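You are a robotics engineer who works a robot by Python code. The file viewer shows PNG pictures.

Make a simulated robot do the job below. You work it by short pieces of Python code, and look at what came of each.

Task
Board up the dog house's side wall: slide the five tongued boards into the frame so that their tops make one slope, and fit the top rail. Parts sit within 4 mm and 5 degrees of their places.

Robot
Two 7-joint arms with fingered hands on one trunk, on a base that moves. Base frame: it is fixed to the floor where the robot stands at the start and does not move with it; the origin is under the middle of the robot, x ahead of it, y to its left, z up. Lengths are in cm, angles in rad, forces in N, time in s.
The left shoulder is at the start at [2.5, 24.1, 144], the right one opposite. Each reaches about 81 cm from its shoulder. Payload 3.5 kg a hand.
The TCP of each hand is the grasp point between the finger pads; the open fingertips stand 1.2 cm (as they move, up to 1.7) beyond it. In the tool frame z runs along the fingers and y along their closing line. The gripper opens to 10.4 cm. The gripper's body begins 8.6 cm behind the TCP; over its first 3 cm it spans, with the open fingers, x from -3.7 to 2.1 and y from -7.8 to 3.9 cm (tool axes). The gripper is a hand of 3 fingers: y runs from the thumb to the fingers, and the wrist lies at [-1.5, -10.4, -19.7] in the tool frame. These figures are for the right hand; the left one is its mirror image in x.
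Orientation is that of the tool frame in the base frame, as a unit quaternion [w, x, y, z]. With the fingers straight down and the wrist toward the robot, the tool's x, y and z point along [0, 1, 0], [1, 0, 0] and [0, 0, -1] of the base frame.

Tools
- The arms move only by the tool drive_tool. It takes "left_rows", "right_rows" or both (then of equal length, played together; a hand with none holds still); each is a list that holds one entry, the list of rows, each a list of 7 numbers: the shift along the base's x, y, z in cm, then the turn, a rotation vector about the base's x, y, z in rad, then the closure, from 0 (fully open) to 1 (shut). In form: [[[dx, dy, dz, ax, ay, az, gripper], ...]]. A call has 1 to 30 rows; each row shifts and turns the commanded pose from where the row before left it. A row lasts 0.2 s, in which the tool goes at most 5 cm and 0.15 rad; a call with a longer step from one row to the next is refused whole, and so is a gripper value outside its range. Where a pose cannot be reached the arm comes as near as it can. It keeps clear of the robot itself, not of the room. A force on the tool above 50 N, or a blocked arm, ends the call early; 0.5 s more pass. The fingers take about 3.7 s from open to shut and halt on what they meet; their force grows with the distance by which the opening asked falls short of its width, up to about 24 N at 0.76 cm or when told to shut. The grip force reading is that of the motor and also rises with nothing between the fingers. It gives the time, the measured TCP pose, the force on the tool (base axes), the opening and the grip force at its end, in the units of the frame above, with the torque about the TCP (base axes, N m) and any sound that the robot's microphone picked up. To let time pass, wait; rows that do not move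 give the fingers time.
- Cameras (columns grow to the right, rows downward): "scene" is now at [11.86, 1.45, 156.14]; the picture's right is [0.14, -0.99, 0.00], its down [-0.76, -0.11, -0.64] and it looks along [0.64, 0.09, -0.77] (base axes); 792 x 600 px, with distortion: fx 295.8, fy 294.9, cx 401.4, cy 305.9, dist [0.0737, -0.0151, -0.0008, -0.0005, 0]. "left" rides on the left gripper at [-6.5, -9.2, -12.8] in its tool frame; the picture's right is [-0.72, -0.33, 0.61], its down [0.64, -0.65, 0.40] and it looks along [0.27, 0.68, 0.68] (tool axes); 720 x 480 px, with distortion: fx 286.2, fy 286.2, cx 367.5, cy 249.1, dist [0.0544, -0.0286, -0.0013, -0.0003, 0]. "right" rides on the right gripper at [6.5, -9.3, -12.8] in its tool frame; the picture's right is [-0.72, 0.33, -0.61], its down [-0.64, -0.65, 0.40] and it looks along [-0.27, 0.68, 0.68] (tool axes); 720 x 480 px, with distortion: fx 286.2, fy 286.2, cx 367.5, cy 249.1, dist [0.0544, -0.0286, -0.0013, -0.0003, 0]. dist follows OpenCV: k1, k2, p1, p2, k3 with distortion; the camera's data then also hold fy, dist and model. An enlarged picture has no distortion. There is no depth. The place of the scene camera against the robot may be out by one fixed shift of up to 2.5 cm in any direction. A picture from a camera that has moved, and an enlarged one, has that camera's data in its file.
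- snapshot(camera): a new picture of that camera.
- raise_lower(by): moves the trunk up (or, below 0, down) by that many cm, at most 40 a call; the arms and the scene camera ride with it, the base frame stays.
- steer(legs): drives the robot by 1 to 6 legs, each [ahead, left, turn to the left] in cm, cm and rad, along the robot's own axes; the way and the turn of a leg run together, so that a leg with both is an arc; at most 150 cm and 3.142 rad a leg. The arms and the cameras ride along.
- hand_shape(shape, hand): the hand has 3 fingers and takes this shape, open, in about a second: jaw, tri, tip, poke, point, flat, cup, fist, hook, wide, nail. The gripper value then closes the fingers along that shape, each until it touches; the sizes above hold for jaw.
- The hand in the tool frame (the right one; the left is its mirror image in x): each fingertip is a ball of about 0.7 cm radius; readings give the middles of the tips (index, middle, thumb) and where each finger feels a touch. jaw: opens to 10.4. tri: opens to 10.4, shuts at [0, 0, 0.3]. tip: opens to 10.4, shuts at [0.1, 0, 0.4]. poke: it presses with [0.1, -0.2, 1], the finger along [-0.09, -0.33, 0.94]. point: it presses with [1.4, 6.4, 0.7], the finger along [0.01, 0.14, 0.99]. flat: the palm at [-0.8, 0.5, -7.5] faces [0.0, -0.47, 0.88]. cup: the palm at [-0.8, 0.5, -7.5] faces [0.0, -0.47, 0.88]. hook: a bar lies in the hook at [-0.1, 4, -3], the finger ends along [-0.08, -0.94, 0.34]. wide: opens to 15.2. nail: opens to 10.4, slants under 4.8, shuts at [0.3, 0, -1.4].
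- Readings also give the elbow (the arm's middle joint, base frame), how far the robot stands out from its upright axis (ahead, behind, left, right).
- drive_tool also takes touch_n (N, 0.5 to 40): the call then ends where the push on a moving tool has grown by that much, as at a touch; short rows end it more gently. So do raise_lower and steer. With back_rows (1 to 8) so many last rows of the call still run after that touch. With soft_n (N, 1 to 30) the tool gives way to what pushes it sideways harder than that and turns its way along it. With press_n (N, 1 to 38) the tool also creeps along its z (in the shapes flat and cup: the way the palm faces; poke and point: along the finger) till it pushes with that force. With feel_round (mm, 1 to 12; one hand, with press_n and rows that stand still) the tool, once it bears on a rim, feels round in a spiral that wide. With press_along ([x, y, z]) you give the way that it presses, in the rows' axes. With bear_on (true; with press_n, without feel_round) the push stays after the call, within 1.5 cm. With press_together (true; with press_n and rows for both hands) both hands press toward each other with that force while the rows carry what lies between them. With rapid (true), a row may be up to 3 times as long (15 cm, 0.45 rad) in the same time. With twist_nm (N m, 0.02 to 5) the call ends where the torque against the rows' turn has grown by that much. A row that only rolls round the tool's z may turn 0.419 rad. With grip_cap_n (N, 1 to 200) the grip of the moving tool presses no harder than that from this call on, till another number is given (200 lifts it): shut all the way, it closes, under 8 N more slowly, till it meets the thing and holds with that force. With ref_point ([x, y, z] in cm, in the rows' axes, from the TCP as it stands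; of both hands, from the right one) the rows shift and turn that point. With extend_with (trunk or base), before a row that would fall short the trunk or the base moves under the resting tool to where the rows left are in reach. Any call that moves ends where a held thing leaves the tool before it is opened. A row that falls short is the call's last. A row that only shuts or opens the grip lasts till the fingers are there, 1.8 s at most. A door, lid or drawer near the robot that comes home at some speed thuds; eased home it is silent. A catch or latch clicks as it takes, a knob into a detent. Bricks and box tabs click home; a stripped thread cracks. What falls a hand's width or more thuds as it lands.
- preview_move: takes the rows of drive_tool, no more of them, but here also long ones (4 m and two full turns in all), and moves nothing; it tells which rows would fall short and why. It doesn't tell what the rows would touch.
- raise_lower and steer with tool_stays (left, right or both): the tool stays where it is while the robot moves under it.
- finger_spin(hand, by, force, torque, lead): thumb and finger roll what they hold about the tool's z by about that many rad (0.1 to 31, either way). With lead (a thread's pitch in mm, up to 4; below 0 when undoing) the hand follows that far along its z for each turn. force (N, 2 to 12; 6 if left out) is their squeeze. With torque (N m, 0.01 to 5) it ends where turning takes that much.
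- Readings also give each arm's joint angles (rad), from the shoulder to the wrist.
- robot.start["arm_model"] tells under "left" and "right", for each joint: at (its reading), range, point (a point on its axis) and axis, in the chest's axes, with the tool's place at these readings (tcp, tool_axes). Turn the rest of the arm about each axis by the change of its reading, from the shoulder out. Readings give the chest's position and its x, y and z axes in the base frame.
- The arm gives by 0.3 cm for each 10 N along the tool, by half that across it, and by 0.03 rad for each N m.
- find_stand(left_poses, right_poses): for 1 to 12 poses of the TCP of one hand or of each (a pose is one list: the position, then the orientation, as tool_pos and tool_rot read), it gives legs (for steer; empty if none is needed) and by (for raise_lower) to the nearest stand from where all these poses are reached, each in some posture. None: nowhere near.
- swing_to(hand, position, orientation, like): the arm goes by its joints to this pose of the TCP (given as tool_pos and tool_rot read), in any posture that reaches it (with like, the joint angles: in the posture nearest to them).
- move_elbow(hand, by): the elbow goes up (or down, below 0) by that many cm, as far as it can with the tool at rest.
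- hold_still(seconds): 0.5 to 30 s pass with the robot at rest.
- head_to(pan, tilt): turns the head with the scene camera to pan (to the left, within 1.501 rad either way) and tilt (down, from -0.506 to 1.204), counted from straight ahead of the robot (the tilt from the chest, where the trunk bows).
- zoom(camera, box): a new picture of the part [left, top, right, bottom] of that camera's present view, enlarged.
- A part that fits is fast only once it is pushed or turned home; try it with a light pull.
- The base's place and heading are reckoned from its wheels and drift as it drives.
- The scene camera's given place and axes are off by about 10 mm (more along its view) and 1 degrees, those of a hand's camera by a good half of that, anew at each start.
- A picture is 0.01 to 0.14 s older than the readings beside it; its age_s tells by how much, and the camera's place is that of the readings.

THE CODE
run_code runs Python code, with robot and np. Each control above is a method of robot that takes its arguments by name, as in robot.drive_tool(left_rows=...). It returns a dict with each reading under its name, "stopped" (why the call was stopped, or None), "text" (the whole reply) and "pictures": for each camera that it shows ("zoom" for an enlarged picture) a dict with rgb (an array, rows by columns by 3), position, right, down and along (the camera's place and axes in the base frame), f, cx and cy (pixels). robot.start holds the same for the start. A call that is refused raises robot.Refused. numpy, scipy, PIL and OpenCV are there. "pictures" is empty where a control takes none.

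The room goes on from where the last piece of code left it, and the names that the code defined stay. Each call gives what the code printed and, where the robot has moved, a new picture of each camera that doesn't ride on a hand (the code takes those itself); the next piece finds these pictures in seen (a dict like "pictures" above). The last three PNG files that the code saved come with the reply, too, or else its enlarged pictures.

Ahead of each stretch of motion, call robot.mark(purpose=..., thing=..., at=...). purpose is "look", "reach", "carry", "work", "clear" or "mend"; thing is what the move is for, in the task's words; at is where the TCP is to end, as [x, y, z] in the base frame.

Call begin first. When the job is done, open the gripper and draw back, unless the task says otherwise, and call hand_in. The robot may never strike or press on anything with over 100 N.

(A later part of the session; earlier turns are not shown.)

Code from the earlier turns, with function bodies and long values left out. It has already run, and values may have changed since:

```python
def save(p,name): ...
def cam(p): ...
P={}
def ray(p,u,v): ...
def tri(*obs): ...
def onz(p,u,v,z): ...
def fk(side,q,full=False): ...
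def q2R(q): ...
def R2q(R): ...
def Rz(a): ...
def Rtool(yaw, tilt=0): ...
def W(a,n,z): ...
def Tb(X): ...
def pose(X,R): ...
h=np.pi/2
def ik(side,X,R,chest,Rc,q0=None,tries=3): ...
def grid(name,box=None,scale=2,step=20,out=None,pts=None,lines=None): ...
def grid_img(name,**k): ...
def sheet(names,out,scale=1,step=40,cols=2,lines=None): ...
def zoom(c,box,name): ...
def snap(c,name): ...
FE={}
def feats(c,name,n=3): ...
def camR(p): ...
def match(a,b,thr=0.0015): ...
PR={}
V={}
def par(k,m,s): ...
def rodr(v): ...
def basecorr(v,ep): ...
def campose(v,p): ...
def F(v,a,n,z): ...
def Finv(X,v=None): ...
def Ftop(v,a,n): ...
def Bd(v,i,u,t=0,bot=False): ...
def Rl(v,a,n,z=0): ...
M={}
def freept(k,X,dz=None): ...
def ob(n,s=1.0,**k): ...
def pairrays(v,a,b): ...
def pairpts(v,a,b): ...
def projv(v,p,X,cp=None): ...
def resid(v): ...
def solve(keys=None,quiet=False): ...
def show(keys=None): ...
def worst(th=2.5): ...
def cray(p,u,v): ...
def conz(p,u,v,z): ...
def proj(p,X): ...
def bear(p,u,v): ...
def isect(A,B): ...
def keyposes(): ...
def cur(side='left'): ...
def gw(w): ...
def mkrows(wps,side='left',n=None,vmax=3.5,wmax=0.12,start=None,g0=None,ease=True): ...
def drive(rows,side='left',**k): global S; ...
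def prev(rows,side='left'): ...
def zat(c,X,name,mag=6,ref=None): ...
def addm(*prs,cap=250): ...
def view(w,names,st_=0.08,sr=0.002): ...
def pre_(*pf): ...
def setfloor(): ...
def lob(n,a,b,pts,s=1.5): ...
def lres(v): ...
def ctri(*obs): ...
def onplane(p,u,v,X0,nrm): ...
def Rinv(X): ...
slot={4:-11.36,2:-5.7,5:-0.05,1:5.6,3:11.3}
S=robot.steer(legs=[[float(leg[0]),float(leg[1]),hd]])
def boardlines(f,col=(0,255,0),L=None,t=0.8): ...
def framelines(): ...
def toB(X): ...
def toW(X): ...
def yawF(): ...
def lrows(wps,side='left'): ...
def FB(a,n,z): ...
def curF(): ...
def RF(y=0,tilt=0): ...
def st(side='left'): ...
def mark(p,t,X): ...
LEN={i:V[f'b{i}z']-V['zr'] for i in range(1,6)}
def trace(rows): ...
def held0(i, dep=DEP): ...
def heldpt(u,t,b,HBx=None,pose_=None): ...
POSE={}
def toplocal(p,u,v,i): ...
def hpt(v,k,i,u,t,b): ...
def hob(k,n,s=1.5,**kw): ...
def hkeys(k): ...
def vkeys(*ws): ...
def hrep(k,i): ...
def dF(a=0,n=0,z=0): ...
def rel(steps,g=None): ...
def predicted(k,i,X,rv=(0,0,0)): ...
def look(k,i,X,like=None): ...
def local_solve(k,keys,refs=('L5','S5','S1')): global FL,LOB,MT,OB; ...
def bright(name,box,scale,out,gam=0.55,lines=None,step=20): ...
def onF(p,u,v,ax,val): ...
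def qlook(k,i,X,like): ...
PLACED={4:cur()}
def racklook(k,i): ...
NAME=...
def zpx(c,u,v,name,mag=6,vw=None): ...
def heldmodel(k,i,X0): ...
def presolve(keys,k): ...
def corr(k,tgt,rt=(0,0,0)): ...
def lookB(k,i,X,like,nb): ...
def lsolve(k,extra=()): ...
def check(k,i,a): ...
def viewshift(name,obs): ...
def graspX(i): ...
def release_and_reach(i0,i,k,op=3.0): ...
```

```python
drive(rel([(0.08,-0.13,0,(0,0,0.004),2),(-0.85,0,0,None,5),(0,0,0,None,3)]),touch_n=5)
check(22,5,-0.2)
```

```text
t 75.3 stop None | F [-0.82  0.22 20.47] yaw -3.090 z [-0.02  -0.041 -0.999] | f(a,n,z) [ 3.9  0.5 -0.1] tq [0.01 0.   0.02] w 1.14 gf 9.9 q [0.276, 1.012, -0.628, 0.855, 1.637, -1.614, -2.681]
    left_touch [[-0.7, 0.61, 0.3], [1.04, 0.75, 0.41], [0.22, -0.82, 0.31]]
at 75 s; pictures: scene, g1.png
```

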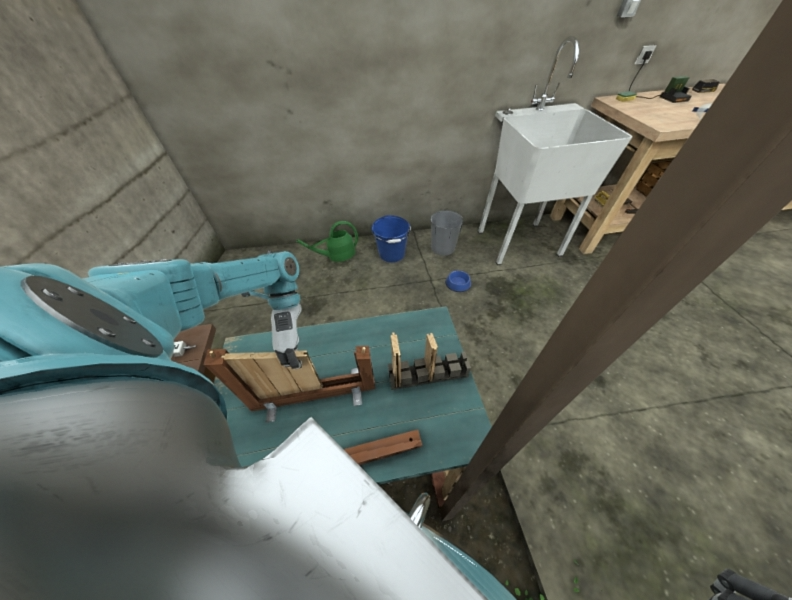

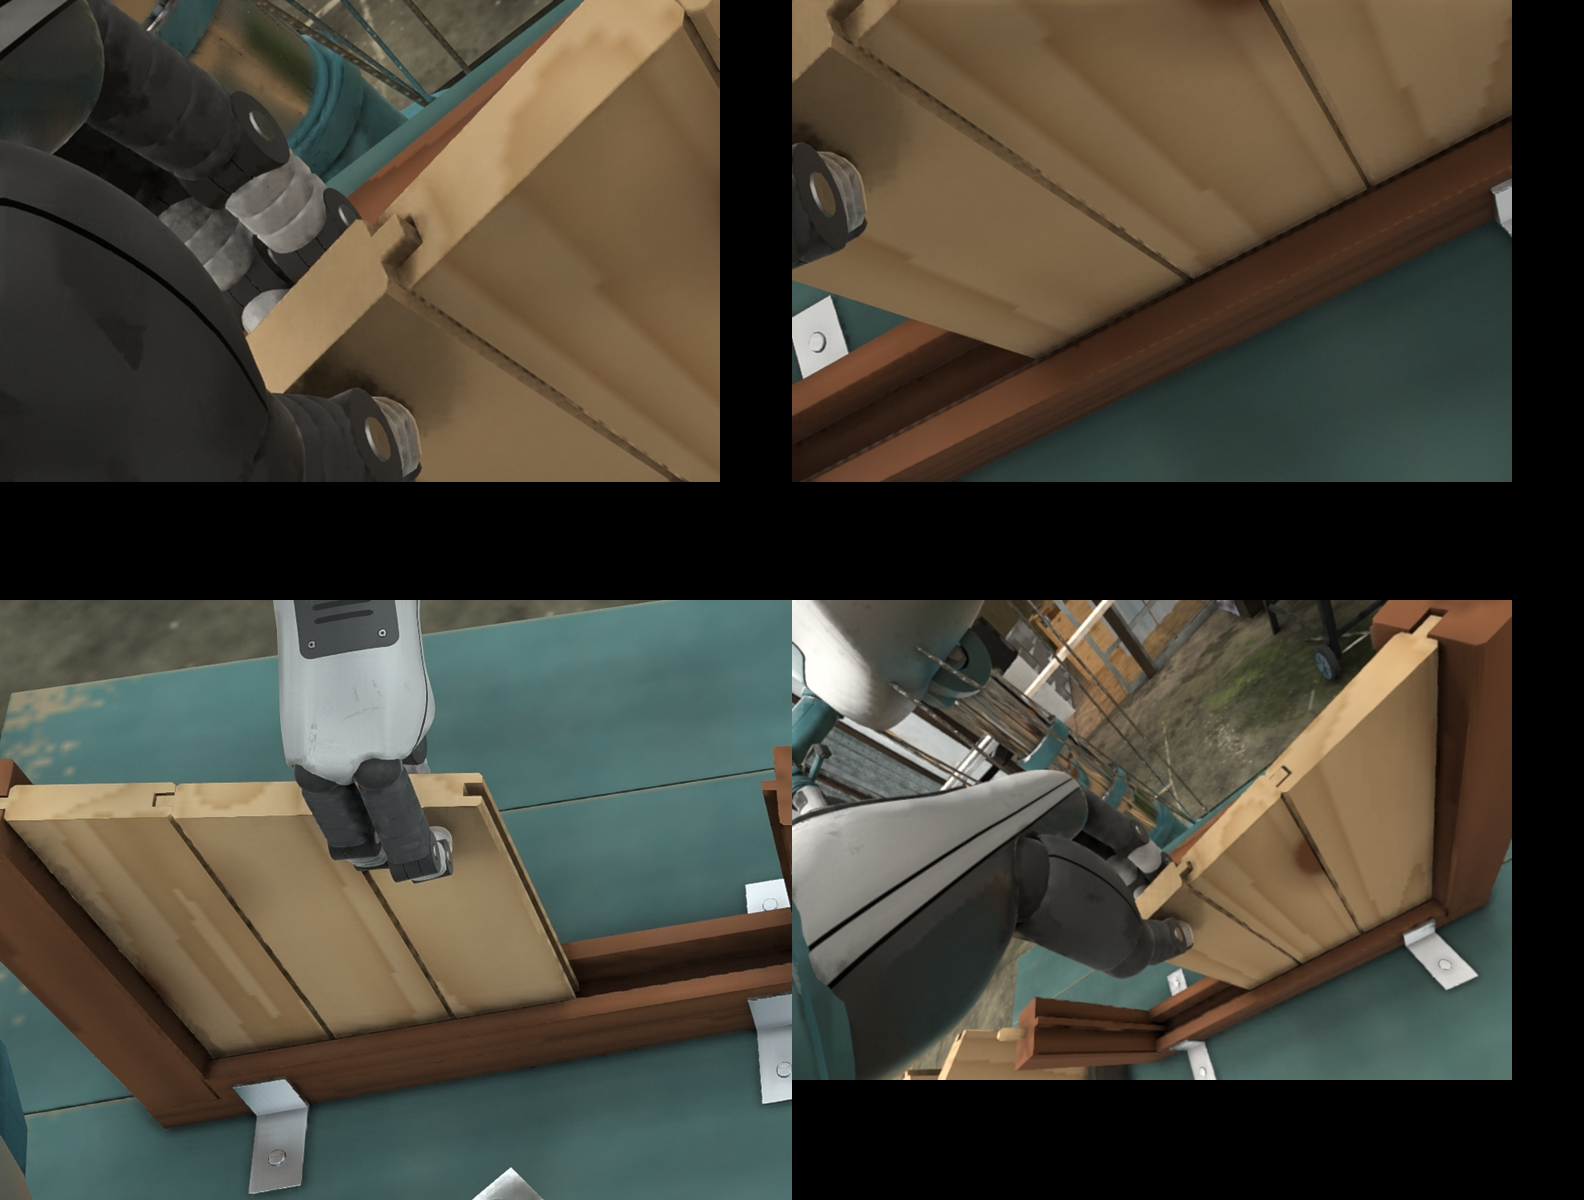

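```python
drive(rel([(0,0,-0.55,None,4),(0,0,0,None,2)]),touch_n=5)
PLACED[5]=cur()
release_and_reach(5,1,23)
```

```text
t 76.7 stop None | F [-0.78  0.34 20.15] yaw -3.087 z [-0.018 -0.04  -0.999] | f(a,n,z) [ 2.8 -0.4  3.2] tq [ 0.01  0.   -0.01] w 1.15 gf 10.5 q [0.291, 0.993, -0.634, 0.822, 1.625, -1.614, -2.697]
    left_touch [[-0.68, 0.6, 0.21], [1.08, 0.7, 0.27], [0.32, -0.93, 0.33]]
t 79.0 stop None | F [-0.73  0.35 20.19] yaw -3.087 z [-0.018 -0.04  -0.999] | f(a,n,z) [ 0.2 -0.1  0.1] tq [0.   0.06 0.03] w 3.02 gf 0.0 q [0.29, 0.995, -0.632, 0.829, 1.625, -1.614, -2.691]
every row is in reach
t 84.2 stop None | F [23.92 -0.22 17.4 ] yaw -1.571 z [-0.002 -0.01  -1.   ] | f(a,n,z) [-0.7  0.6  0.4] tq [0.01 0.   0.01] w 3.06 gf 0.0 q [0.195, 0.833, -0.583, 1.265, 1.478, -0.63, -0.929]
[-0.277 -0.024 -0.247]
at 84 s; pictures: scene, g1.png
```

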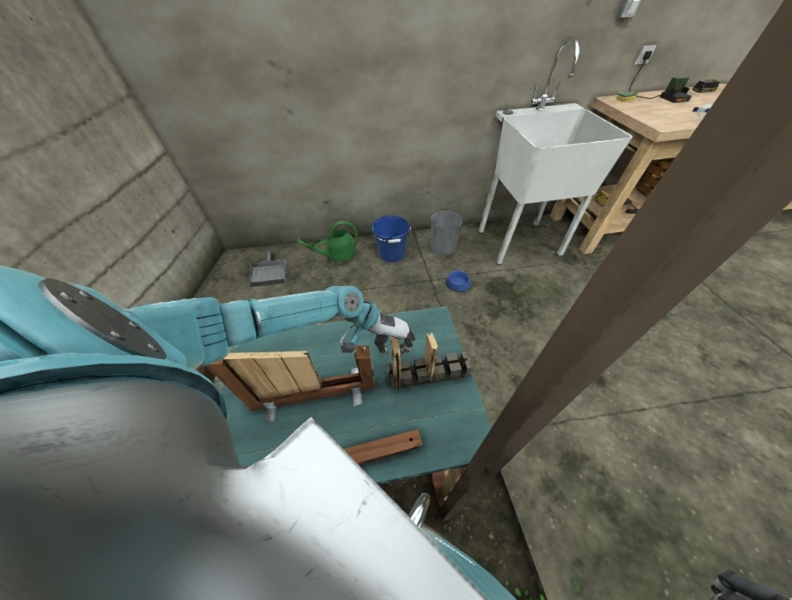

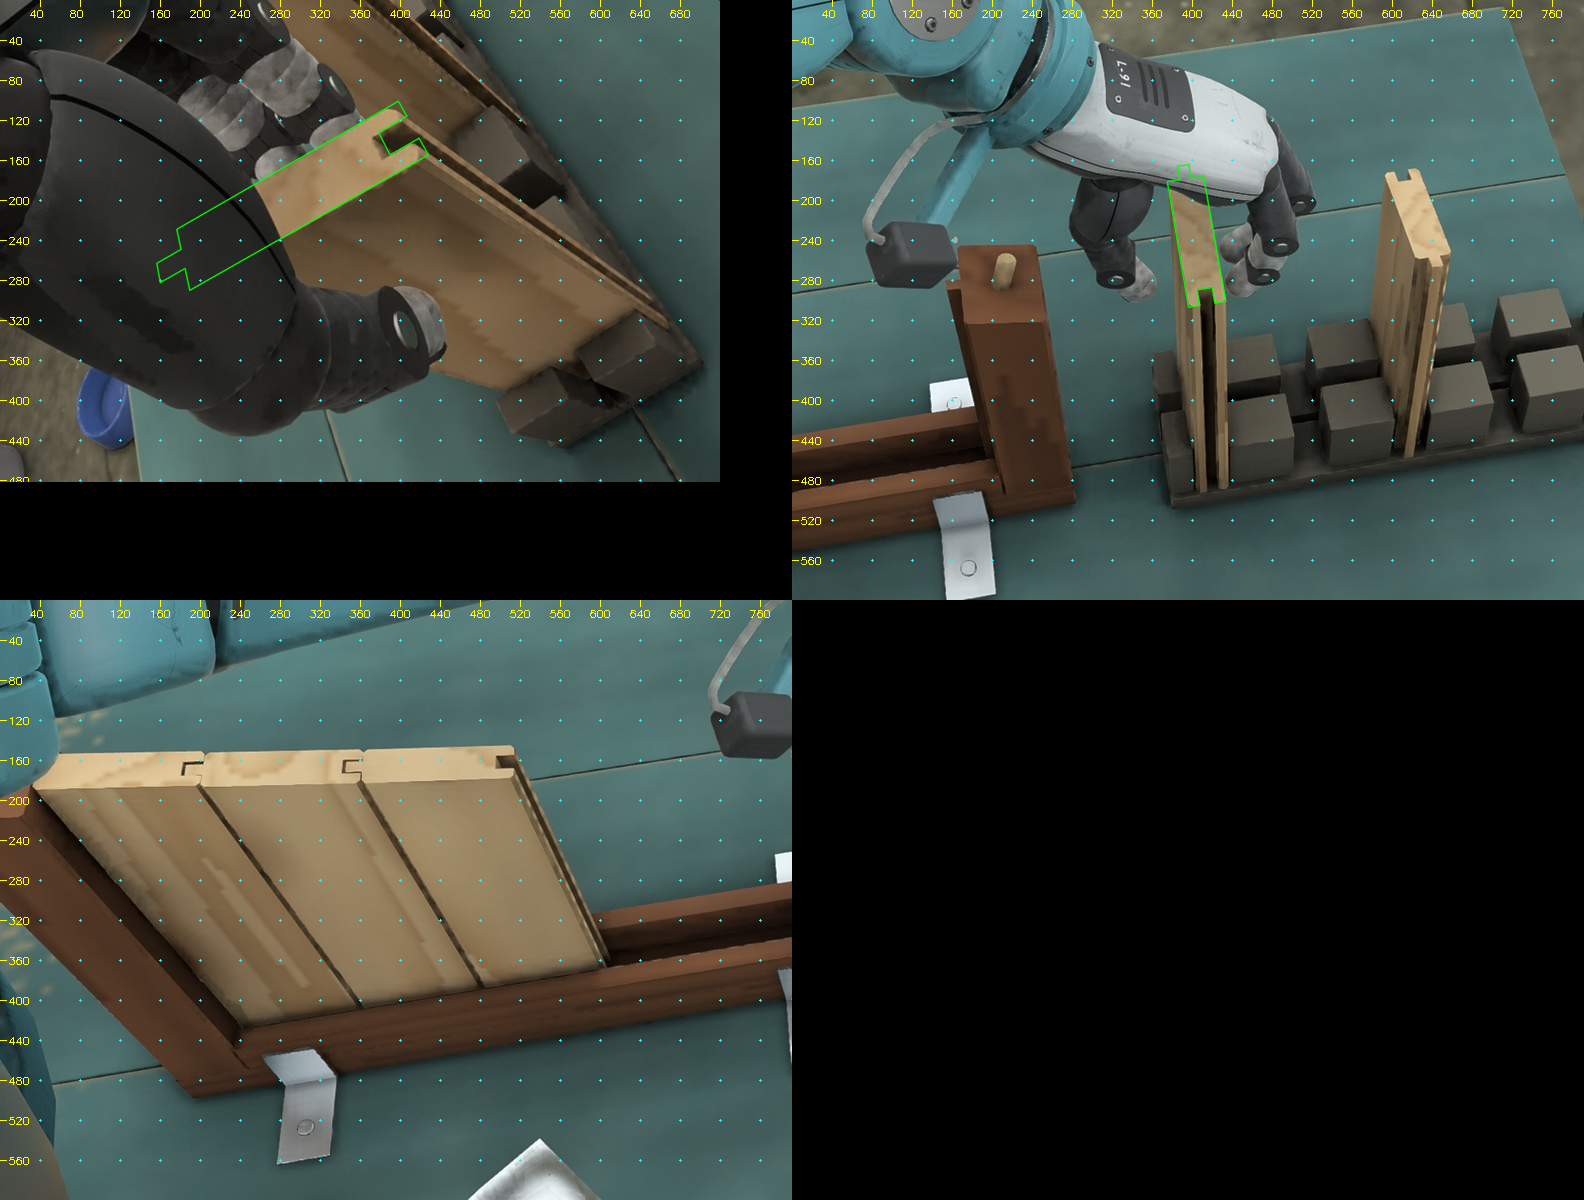

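```python
P['s23_F']['vw']=None
drive(rel([(0.4,0,0.15,(0.008,0,0),1)],gw(2.3))+[[0,0,0,0,0,0,1.0]],grip_cap_n=10)
c=curF();hang=c[2]-(V['zr']-V['zt']);print(hang);slot[1]=5.35
wps=[(FB(c[0],c[1],c[2]+4.0),None,1),(FB(c[0],c[1]-0.6,c[2]+6.2),None,1),(FB(c[0]-1,-6.0,c[2]+6.7),RF(-h+0.15),1),(FB(17,-7.5,c[2]+6.5),RF(-0.75),1),(FB(9.5,-5.5,hang+6.6),RF(-0.1),1),(FB(7.9,-2,hang+6.0),RF(0),1),(FB(7.4,0.3,hang+5.4),RF(0),1)]
rows=mkrows(wps,n=26);t=robot.preview_move(left_rows=[rows])['text'];print(t);trace(rows)
def lookA(k,i,X,like):
    predicted(k,i,X);r=f'l{k}';snap('left',r);hp=lambda u,t,b:hpt(V,k,i,u,t,b)
    view(f'L{k}',[r],0.4,0.005)
    for a,b in zip(vkeys(f'L{k}'),vkeys(like)): V[a]=V[b];PR[a]=(V[b],0.3 if '_t' in a else 0.003)
    zat('left',hp(-1,2,1),r+'_a',3.5,r);zat('left',hp(-2,0,0),r+'_c',5,r);zat('left',M['Rd'](V)-[0,0,1.5],r+'_p',3.5,r);zat('left',F(V,-3,-1,17),r+'_r',3,r)
    zat('scene',hp(0,0,1)+[0,0,7],f's{k}_b',6)
    for n in pre_(r): P[n]['vw']=f'L{k}'
    view(f'S{k}',pre_(f's{k}'),0.05,0.001);POSE[k]=cur()
    return framelines()+boardlines(hp,(255,0,0),1)
if S['left_grasp_force']>7 and len(S.get('left_touch',[]))==3 and 'short' not in t:
    mark('carry',NAME[1],FB(slot[1],0,hang+2.2));drive(rows)
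    LN=lookA(24,1,curF()+[0,-0.4,LEN[1]-hang],'L6')
    sheet(['l24_a','l24_c','l24_p','l24_r'],'g1.png');sheet(['l24_a','l24_c','s24_b','l24'],'g2.png',lines=LN);grid('s24_b',[140,90,640,480],2.8,out='g3.png')
```

```text
t 86.1 stop None | F [24.44 -0.18 17.59] yaw -1.573 z [ 0.002 -0.001 -1.   ] | f(a,n,z) [-0.3  0.4  0.1] tq [-0.01  0.01  0.01] w 1.37 gf 9.4 q [0.201, 0.831, -0.588, 1.274, 1.457, -0.623, -0.909]
    left_touch [[-0.6, 0.73, 0.35], [1.1, 0.71, 0.4], [0.0, -0.84, 0.17]]
16.418751222456024
every row is in reach
left fingertips at the last pose, as now bent (base frame): [[46.8, 28.1, 93.6], [45.6, 29.3, 93.6], [44.4, 26.8, 93.8]]
[24.4 -0.2 18.4] -1.57; [24.4 -0.2 20. ] -1.57; [24.4 -0.3 22.4] -1.57; [24.4 -1.3 23.9] -1.57; [24.  -4.  24.2] -1.50; [23.4 -6.  24.3] -1.42; [22.7 -6.7 24.3] -1.34; [21.9 -7.2 24.3] -1.26; [21.1 -7.5 24.3] -1.18; [20.4 -7.6 24.2] -1.10; [19.6 -7.6 24.2] -1.02; [18.8 -7.6 24.2] -0.94; [18.  -7.5 24.1] -0.85; [17.2 -7.5 24.1] -0.77; [16.4 -7.5 24. ] -0.69; [15.5 -7.5 24. ] -0.61; [14.7 -7.5 23.9] -0.52; [13.7 -7.4 23.8] -0.44; [12.8 -7.3 23.6] -0.35; [11.8 -6.9 23.5] -0.27; [10.8 -6.5 23.3] -0.19; [ 9.8 -5.8 23.1] -0.12; [ 8.8 -4.3 22.8] -0.05; [ 7.9 -1.9 22.4] 0.00; [ 7.5 -0.5 22. ] 0.00; [ 7.4  0.3 21.8] 0.00; 
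t 91.8 stop None | F [ 7.23  0.32 21.84] yaw 0.002 z [ 0.001 -0.002 -1.   ] | f(a,n,z) [-0.1 -0.1 -0.8] tq [0.02 0.02 0.  ] w 1.32 gf 10.1 q [-0.469, 0.419, 0.236, 1.916, -0.04, -1.086, 0.967]
    left_touch [[-0.58, 0.65, 0.31], [1.11, 0.66, 0.44], [0.04, -0.84, 0.28]]
at 92 s; pictures: scene, g1.png, g2.png, g3.png
```

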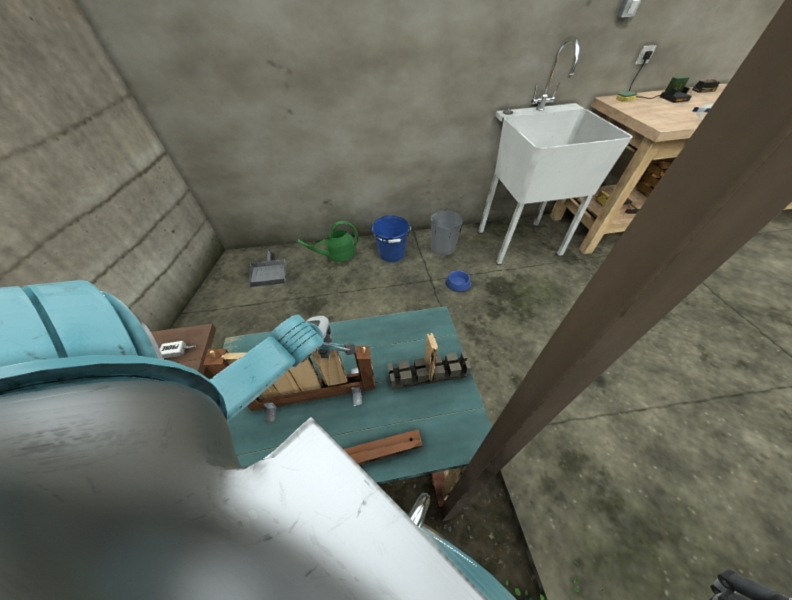

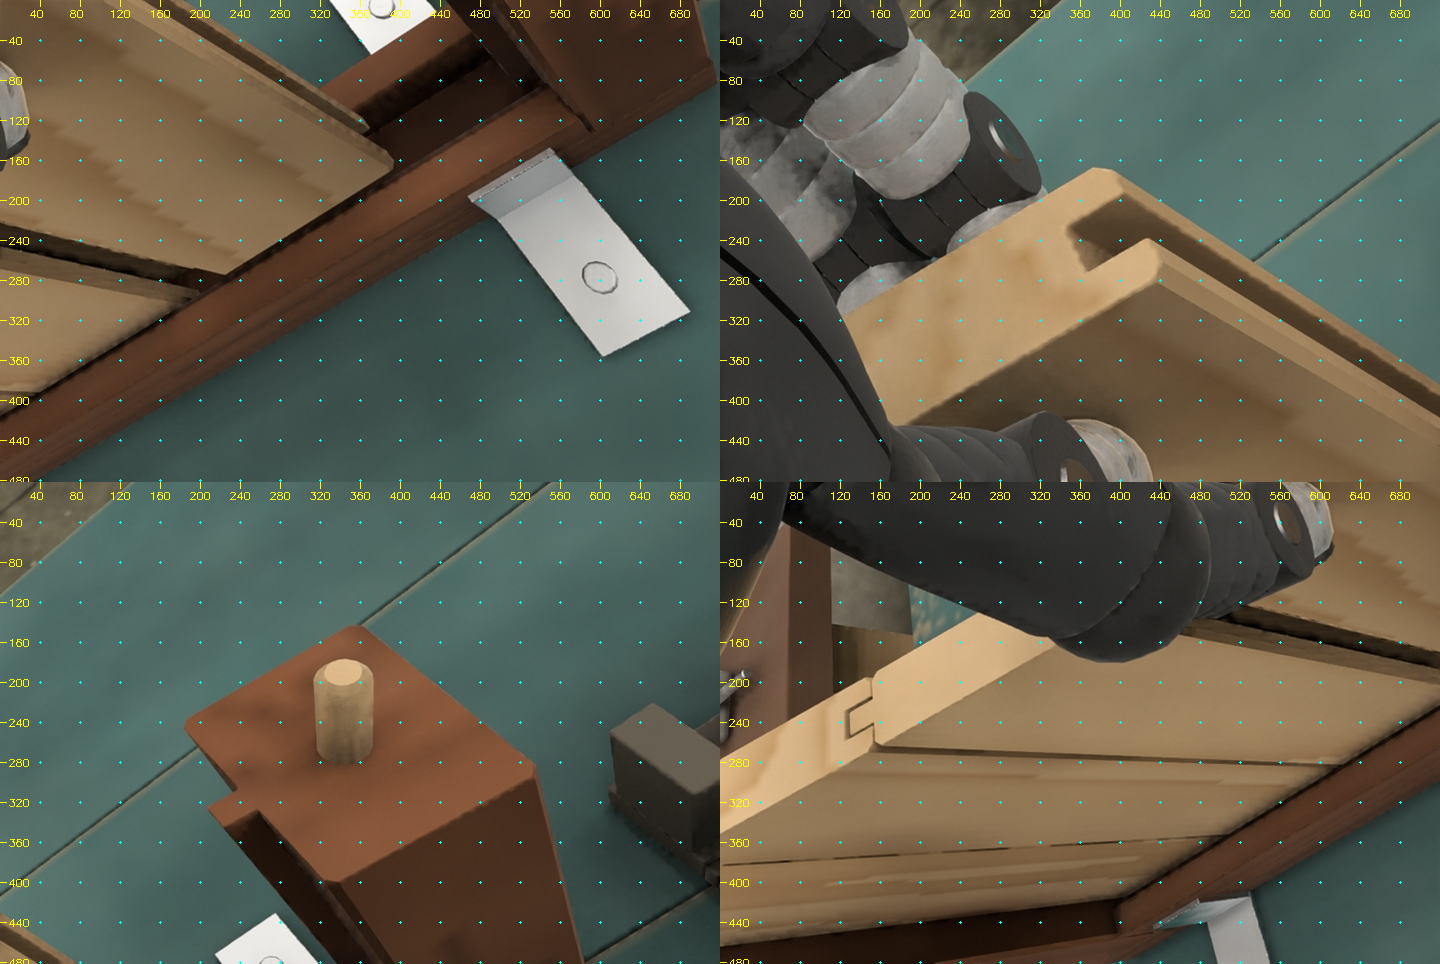

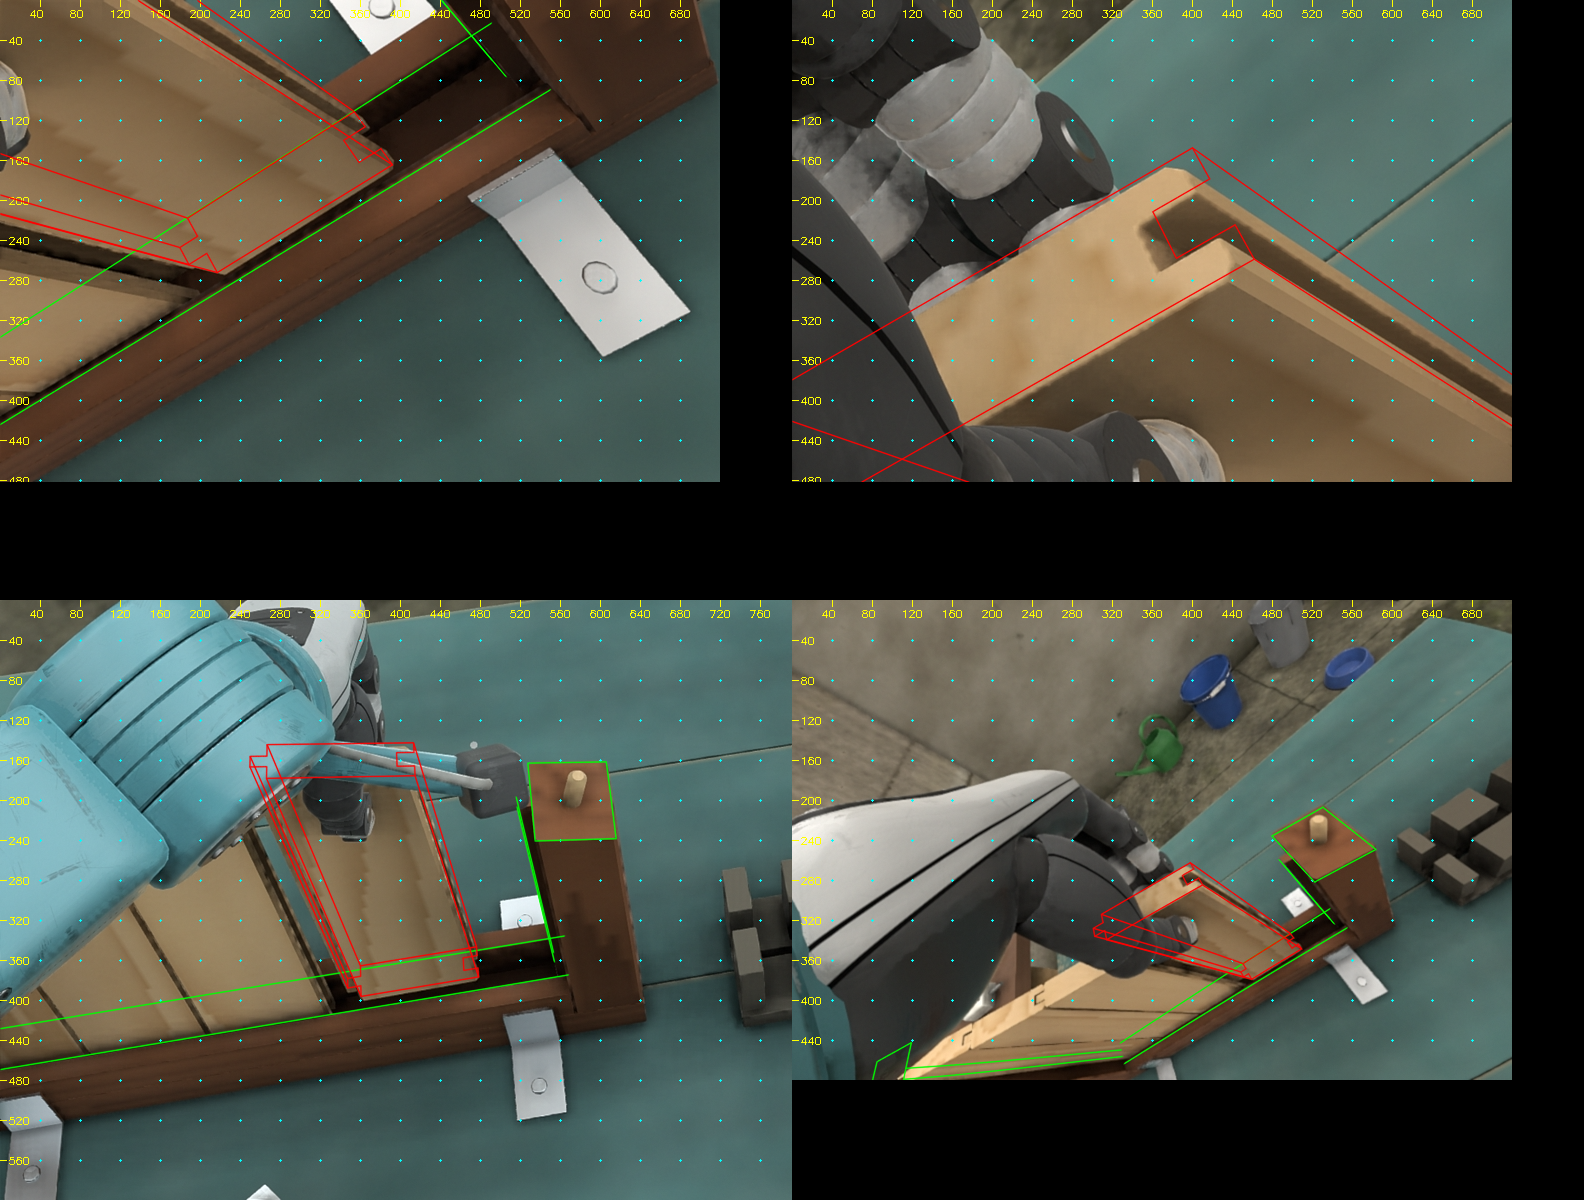

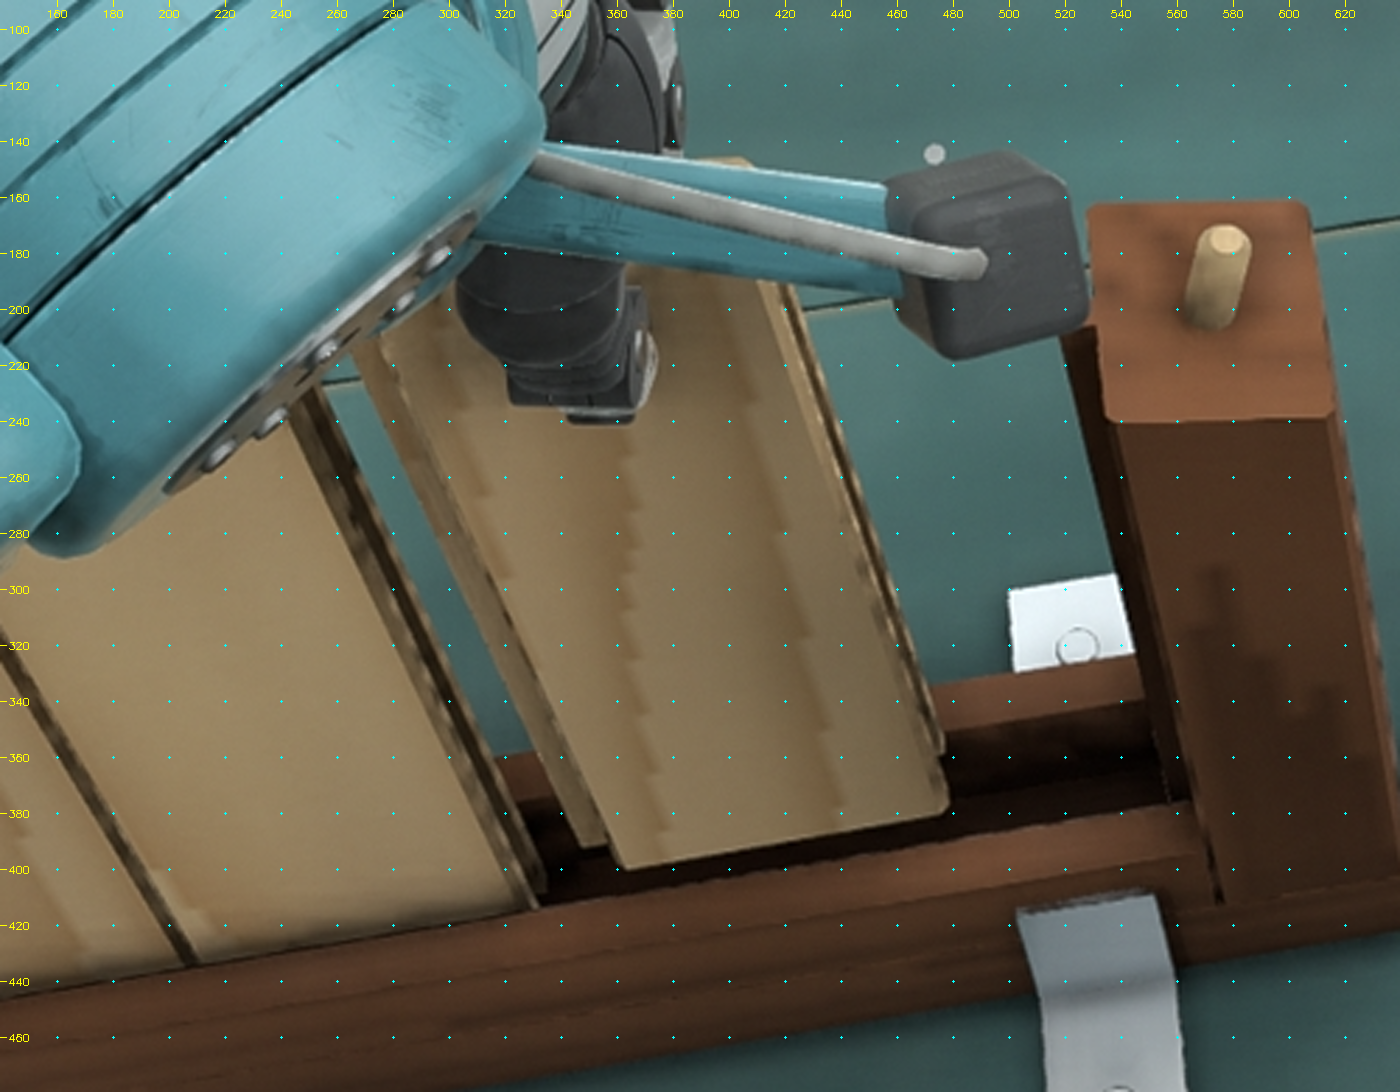

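```python
hob(24,'l24_a',1.5,bLn=(227,276),bRn=(392,170),bttn=(190,269.5),bgmf=(370,131))
ob('l24_a',1.5,k1=(690,311),k2=(603,356.5))
hob(24,'l24_c',2.5,tgbf=(346,229),tgbn=(367,273),tgmf=(406,193),tgmn=(428,238));lob('l24_c','h24tRf','h24tLf',[(122,315),(370,169)],2.5);lob('l24_c','h24tRn','h24tLn',[(186,425),(440,279)],2.5)
ob('l24_p',1.5,Rd=(343,191),k3=(275,432),k4=(215,473));ob('l24_p',4,Rif=(181,242),Rof=(358,140),Ron=(541,288),Rin=(330,404),Rt=(219,337))
hob(24,'s24_b',1,bLn=(363,400),bRn=(476,380.3),bttn=(347,392.3),bgmf=(477,359));ob('s24_b',1,Rd=(577.5,175),k4=(499.5,300.5),k1=(566,511),k2=(517,520))
feats('left','L24');FE['L24']['p']['vw']='L24'
lsolve(24);hrep(24,1);show(vkeys('L24'))
grid('s23_F',[320,130,540,200],6,10,out='g1.png');bright('s23_F',[460,280,660,400],6,'g2.png',0.6,step=10)
```

```text
L24 L5 449; L24 S5 398; L24 S1 209; cost 18.82359223266775 524
cost 18.823592231596557 524
h24t0 7.051(0.039), h24t1 -0.328(0.079), h24t2 24.044(0.107), h24r0 -0.002(0.003), h24r1 -0.009(0.002), h24r2 0.002(0.005)
tongue top [ 3.65 -0.33 24.86]
groove top [ 9.83 -0.32 23.37]
tongue bottom [ 3.83 -0.38  5.53]
groove bottom [10.   -0.37  5.59]
L24_t0 -0.492(0.019), L24_t1 -0.204(0.014), L24_t2 -0.027(0.044), L24_r0 -0.001(0.000), L24_r1 0.001(0.000), L24_r2 0.000(0.000)
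at 92 s; pictures: g1.png, g2.png
```

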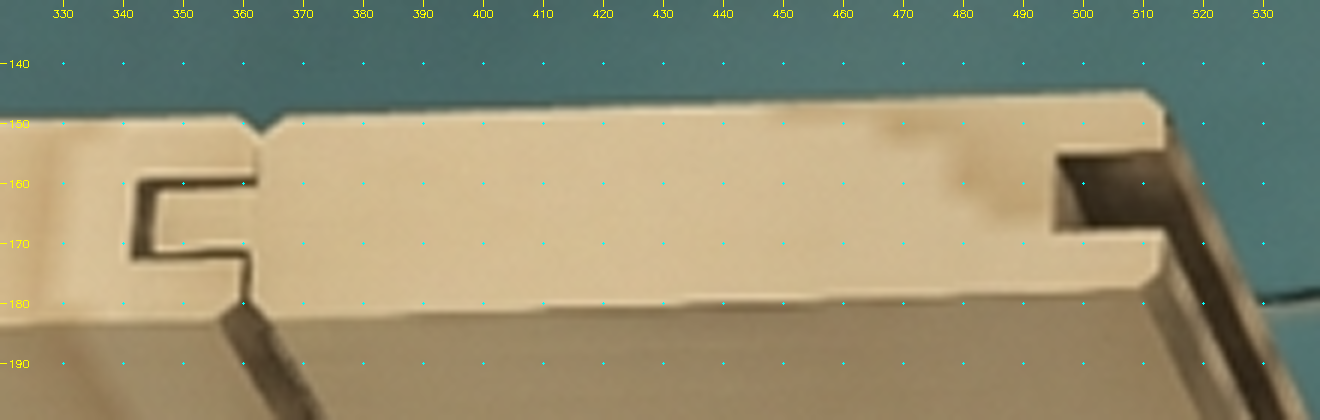

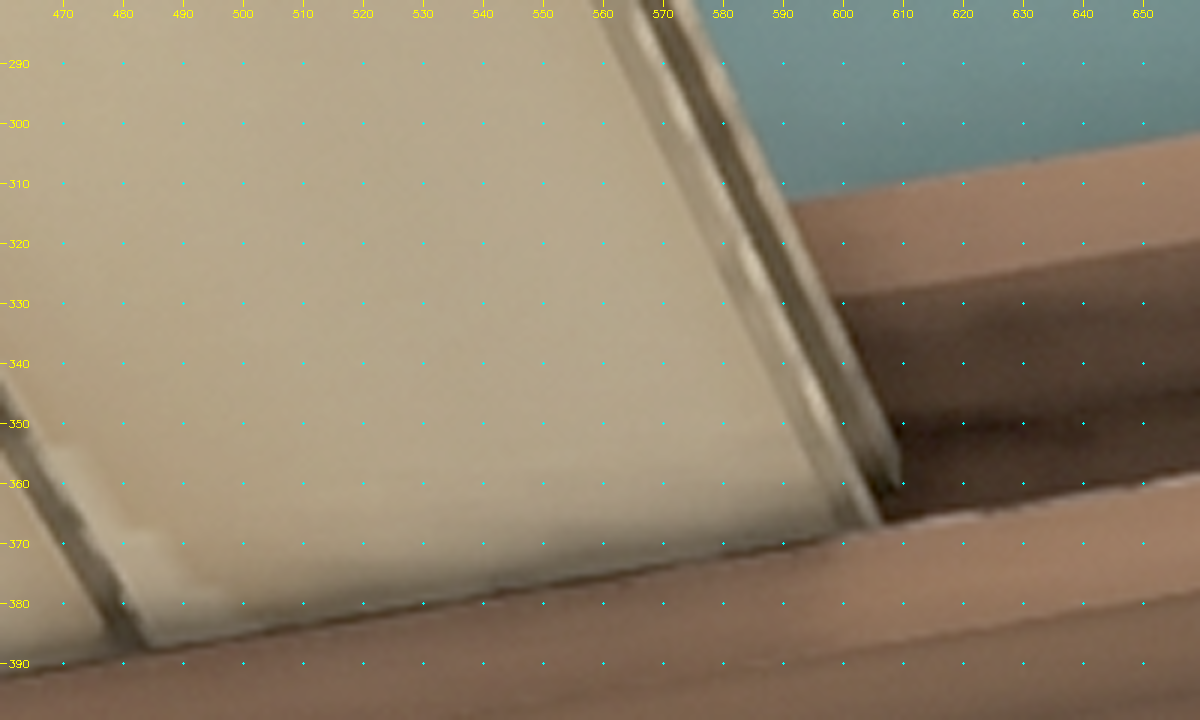

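```python
heldmodel('p5',5,[-0.25,0,22.1]);PR['hp5t2']=(22.10,0.01);PR['hp5r1']=(0,0.002);PR['hp5r0']=(0,0.006)
hob('p5','s23_F',0.6,tgbf=(495.7,155.3),tgbn=(495,168.3),tgmf=(513.7,154.7),tgmn=(513.7,167.5),tttf=(346,161),tttn=(344.7,171.3));hob('p5','s23_F',1,bgmf=(609.3,361))
presolve(hkeys('p5'),23);hrep('p5',5)
PR['h24t2']=(5.42+LEN[1],0.1);lsolve(24);hrep(24,1)
d,rv=corr(24,[6.8,0.02,LEN[1]+4.9]);print(d,rv)
drive(rel([(*d,rv,3),(-0.3,0,-2.4,None,6)]),touch_n=3);print(S['left_fingertips'])
LN=lookA(25,1,[6.5,0.02,LEN[1]+2.5],'L24')
sheet(['l25_a','l25_c','l25_p','l25_r'],'g1.png');sheet(['l25_a','l25_c','s25_b','l25'],'g2.png',lines=LN);grid('s25_b',[140,90,640,480],2.8,out='g3.png')
```

```text
hp5t0 -0.151(0.000), hp5t1 0.015(0.000), hp5t2 22.100(0.000), hp5r0 0.002(0.000), hp5r1 0.000(0.000), hp5r2 0.009(0.000)
tongue top [-3.54 -0.02 22.95]
groove top [ 2.63  0.04 21.4 ]
tongue bottom [-3.55  0.03  2.19]
groove bottom [2.62 0.08 2.19]
cost 19.246534501459138 524
cost 19.246534496975784 524
h24t0 7.029(0.033), h24t1 -0.275(0.058), h24t2 23.967(0.074), h24r0 -0.004(0.002), h24r1 -0.010(0.002), h24r2 0.002(0.005)
tongue top [ 3.63 -0.28 24.78]
groove top [ 9.81 -0.27 23.3 ]
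tongue bottom [ 3.82 -0.36  5.45]
groove bottom [ 9.99 -0.34  5.51]
[-0.249  0.303 -0.582] [ 0.004  0.01  -0.002]
t 93.9 stop None | F [ 6.82  0.59 18.8 ] yaw 0.004 z [-0.008  0.007 -1.   ] | f(a,n,z) [ 0.1 -0.2 -0.8] tq [-0.03 -0.01  0.  ] w 1.32 gf 10.3 q [-0.442, 0.391, 0.213, 1.796, -0.094, -0.983, 0.981]
    left_touch [[-0.58, 0.73, 0.22], [1.1, 0.7, 0.35], [0.02, -0.95, 0.38]]
[[-0.6, 1.18, 0.16], [1.12, 1.19, 0.39], [-0.02, -1.47, 0.24]]
at 94 s; pictures: scene, g1.png, g2.png, g3.png
```

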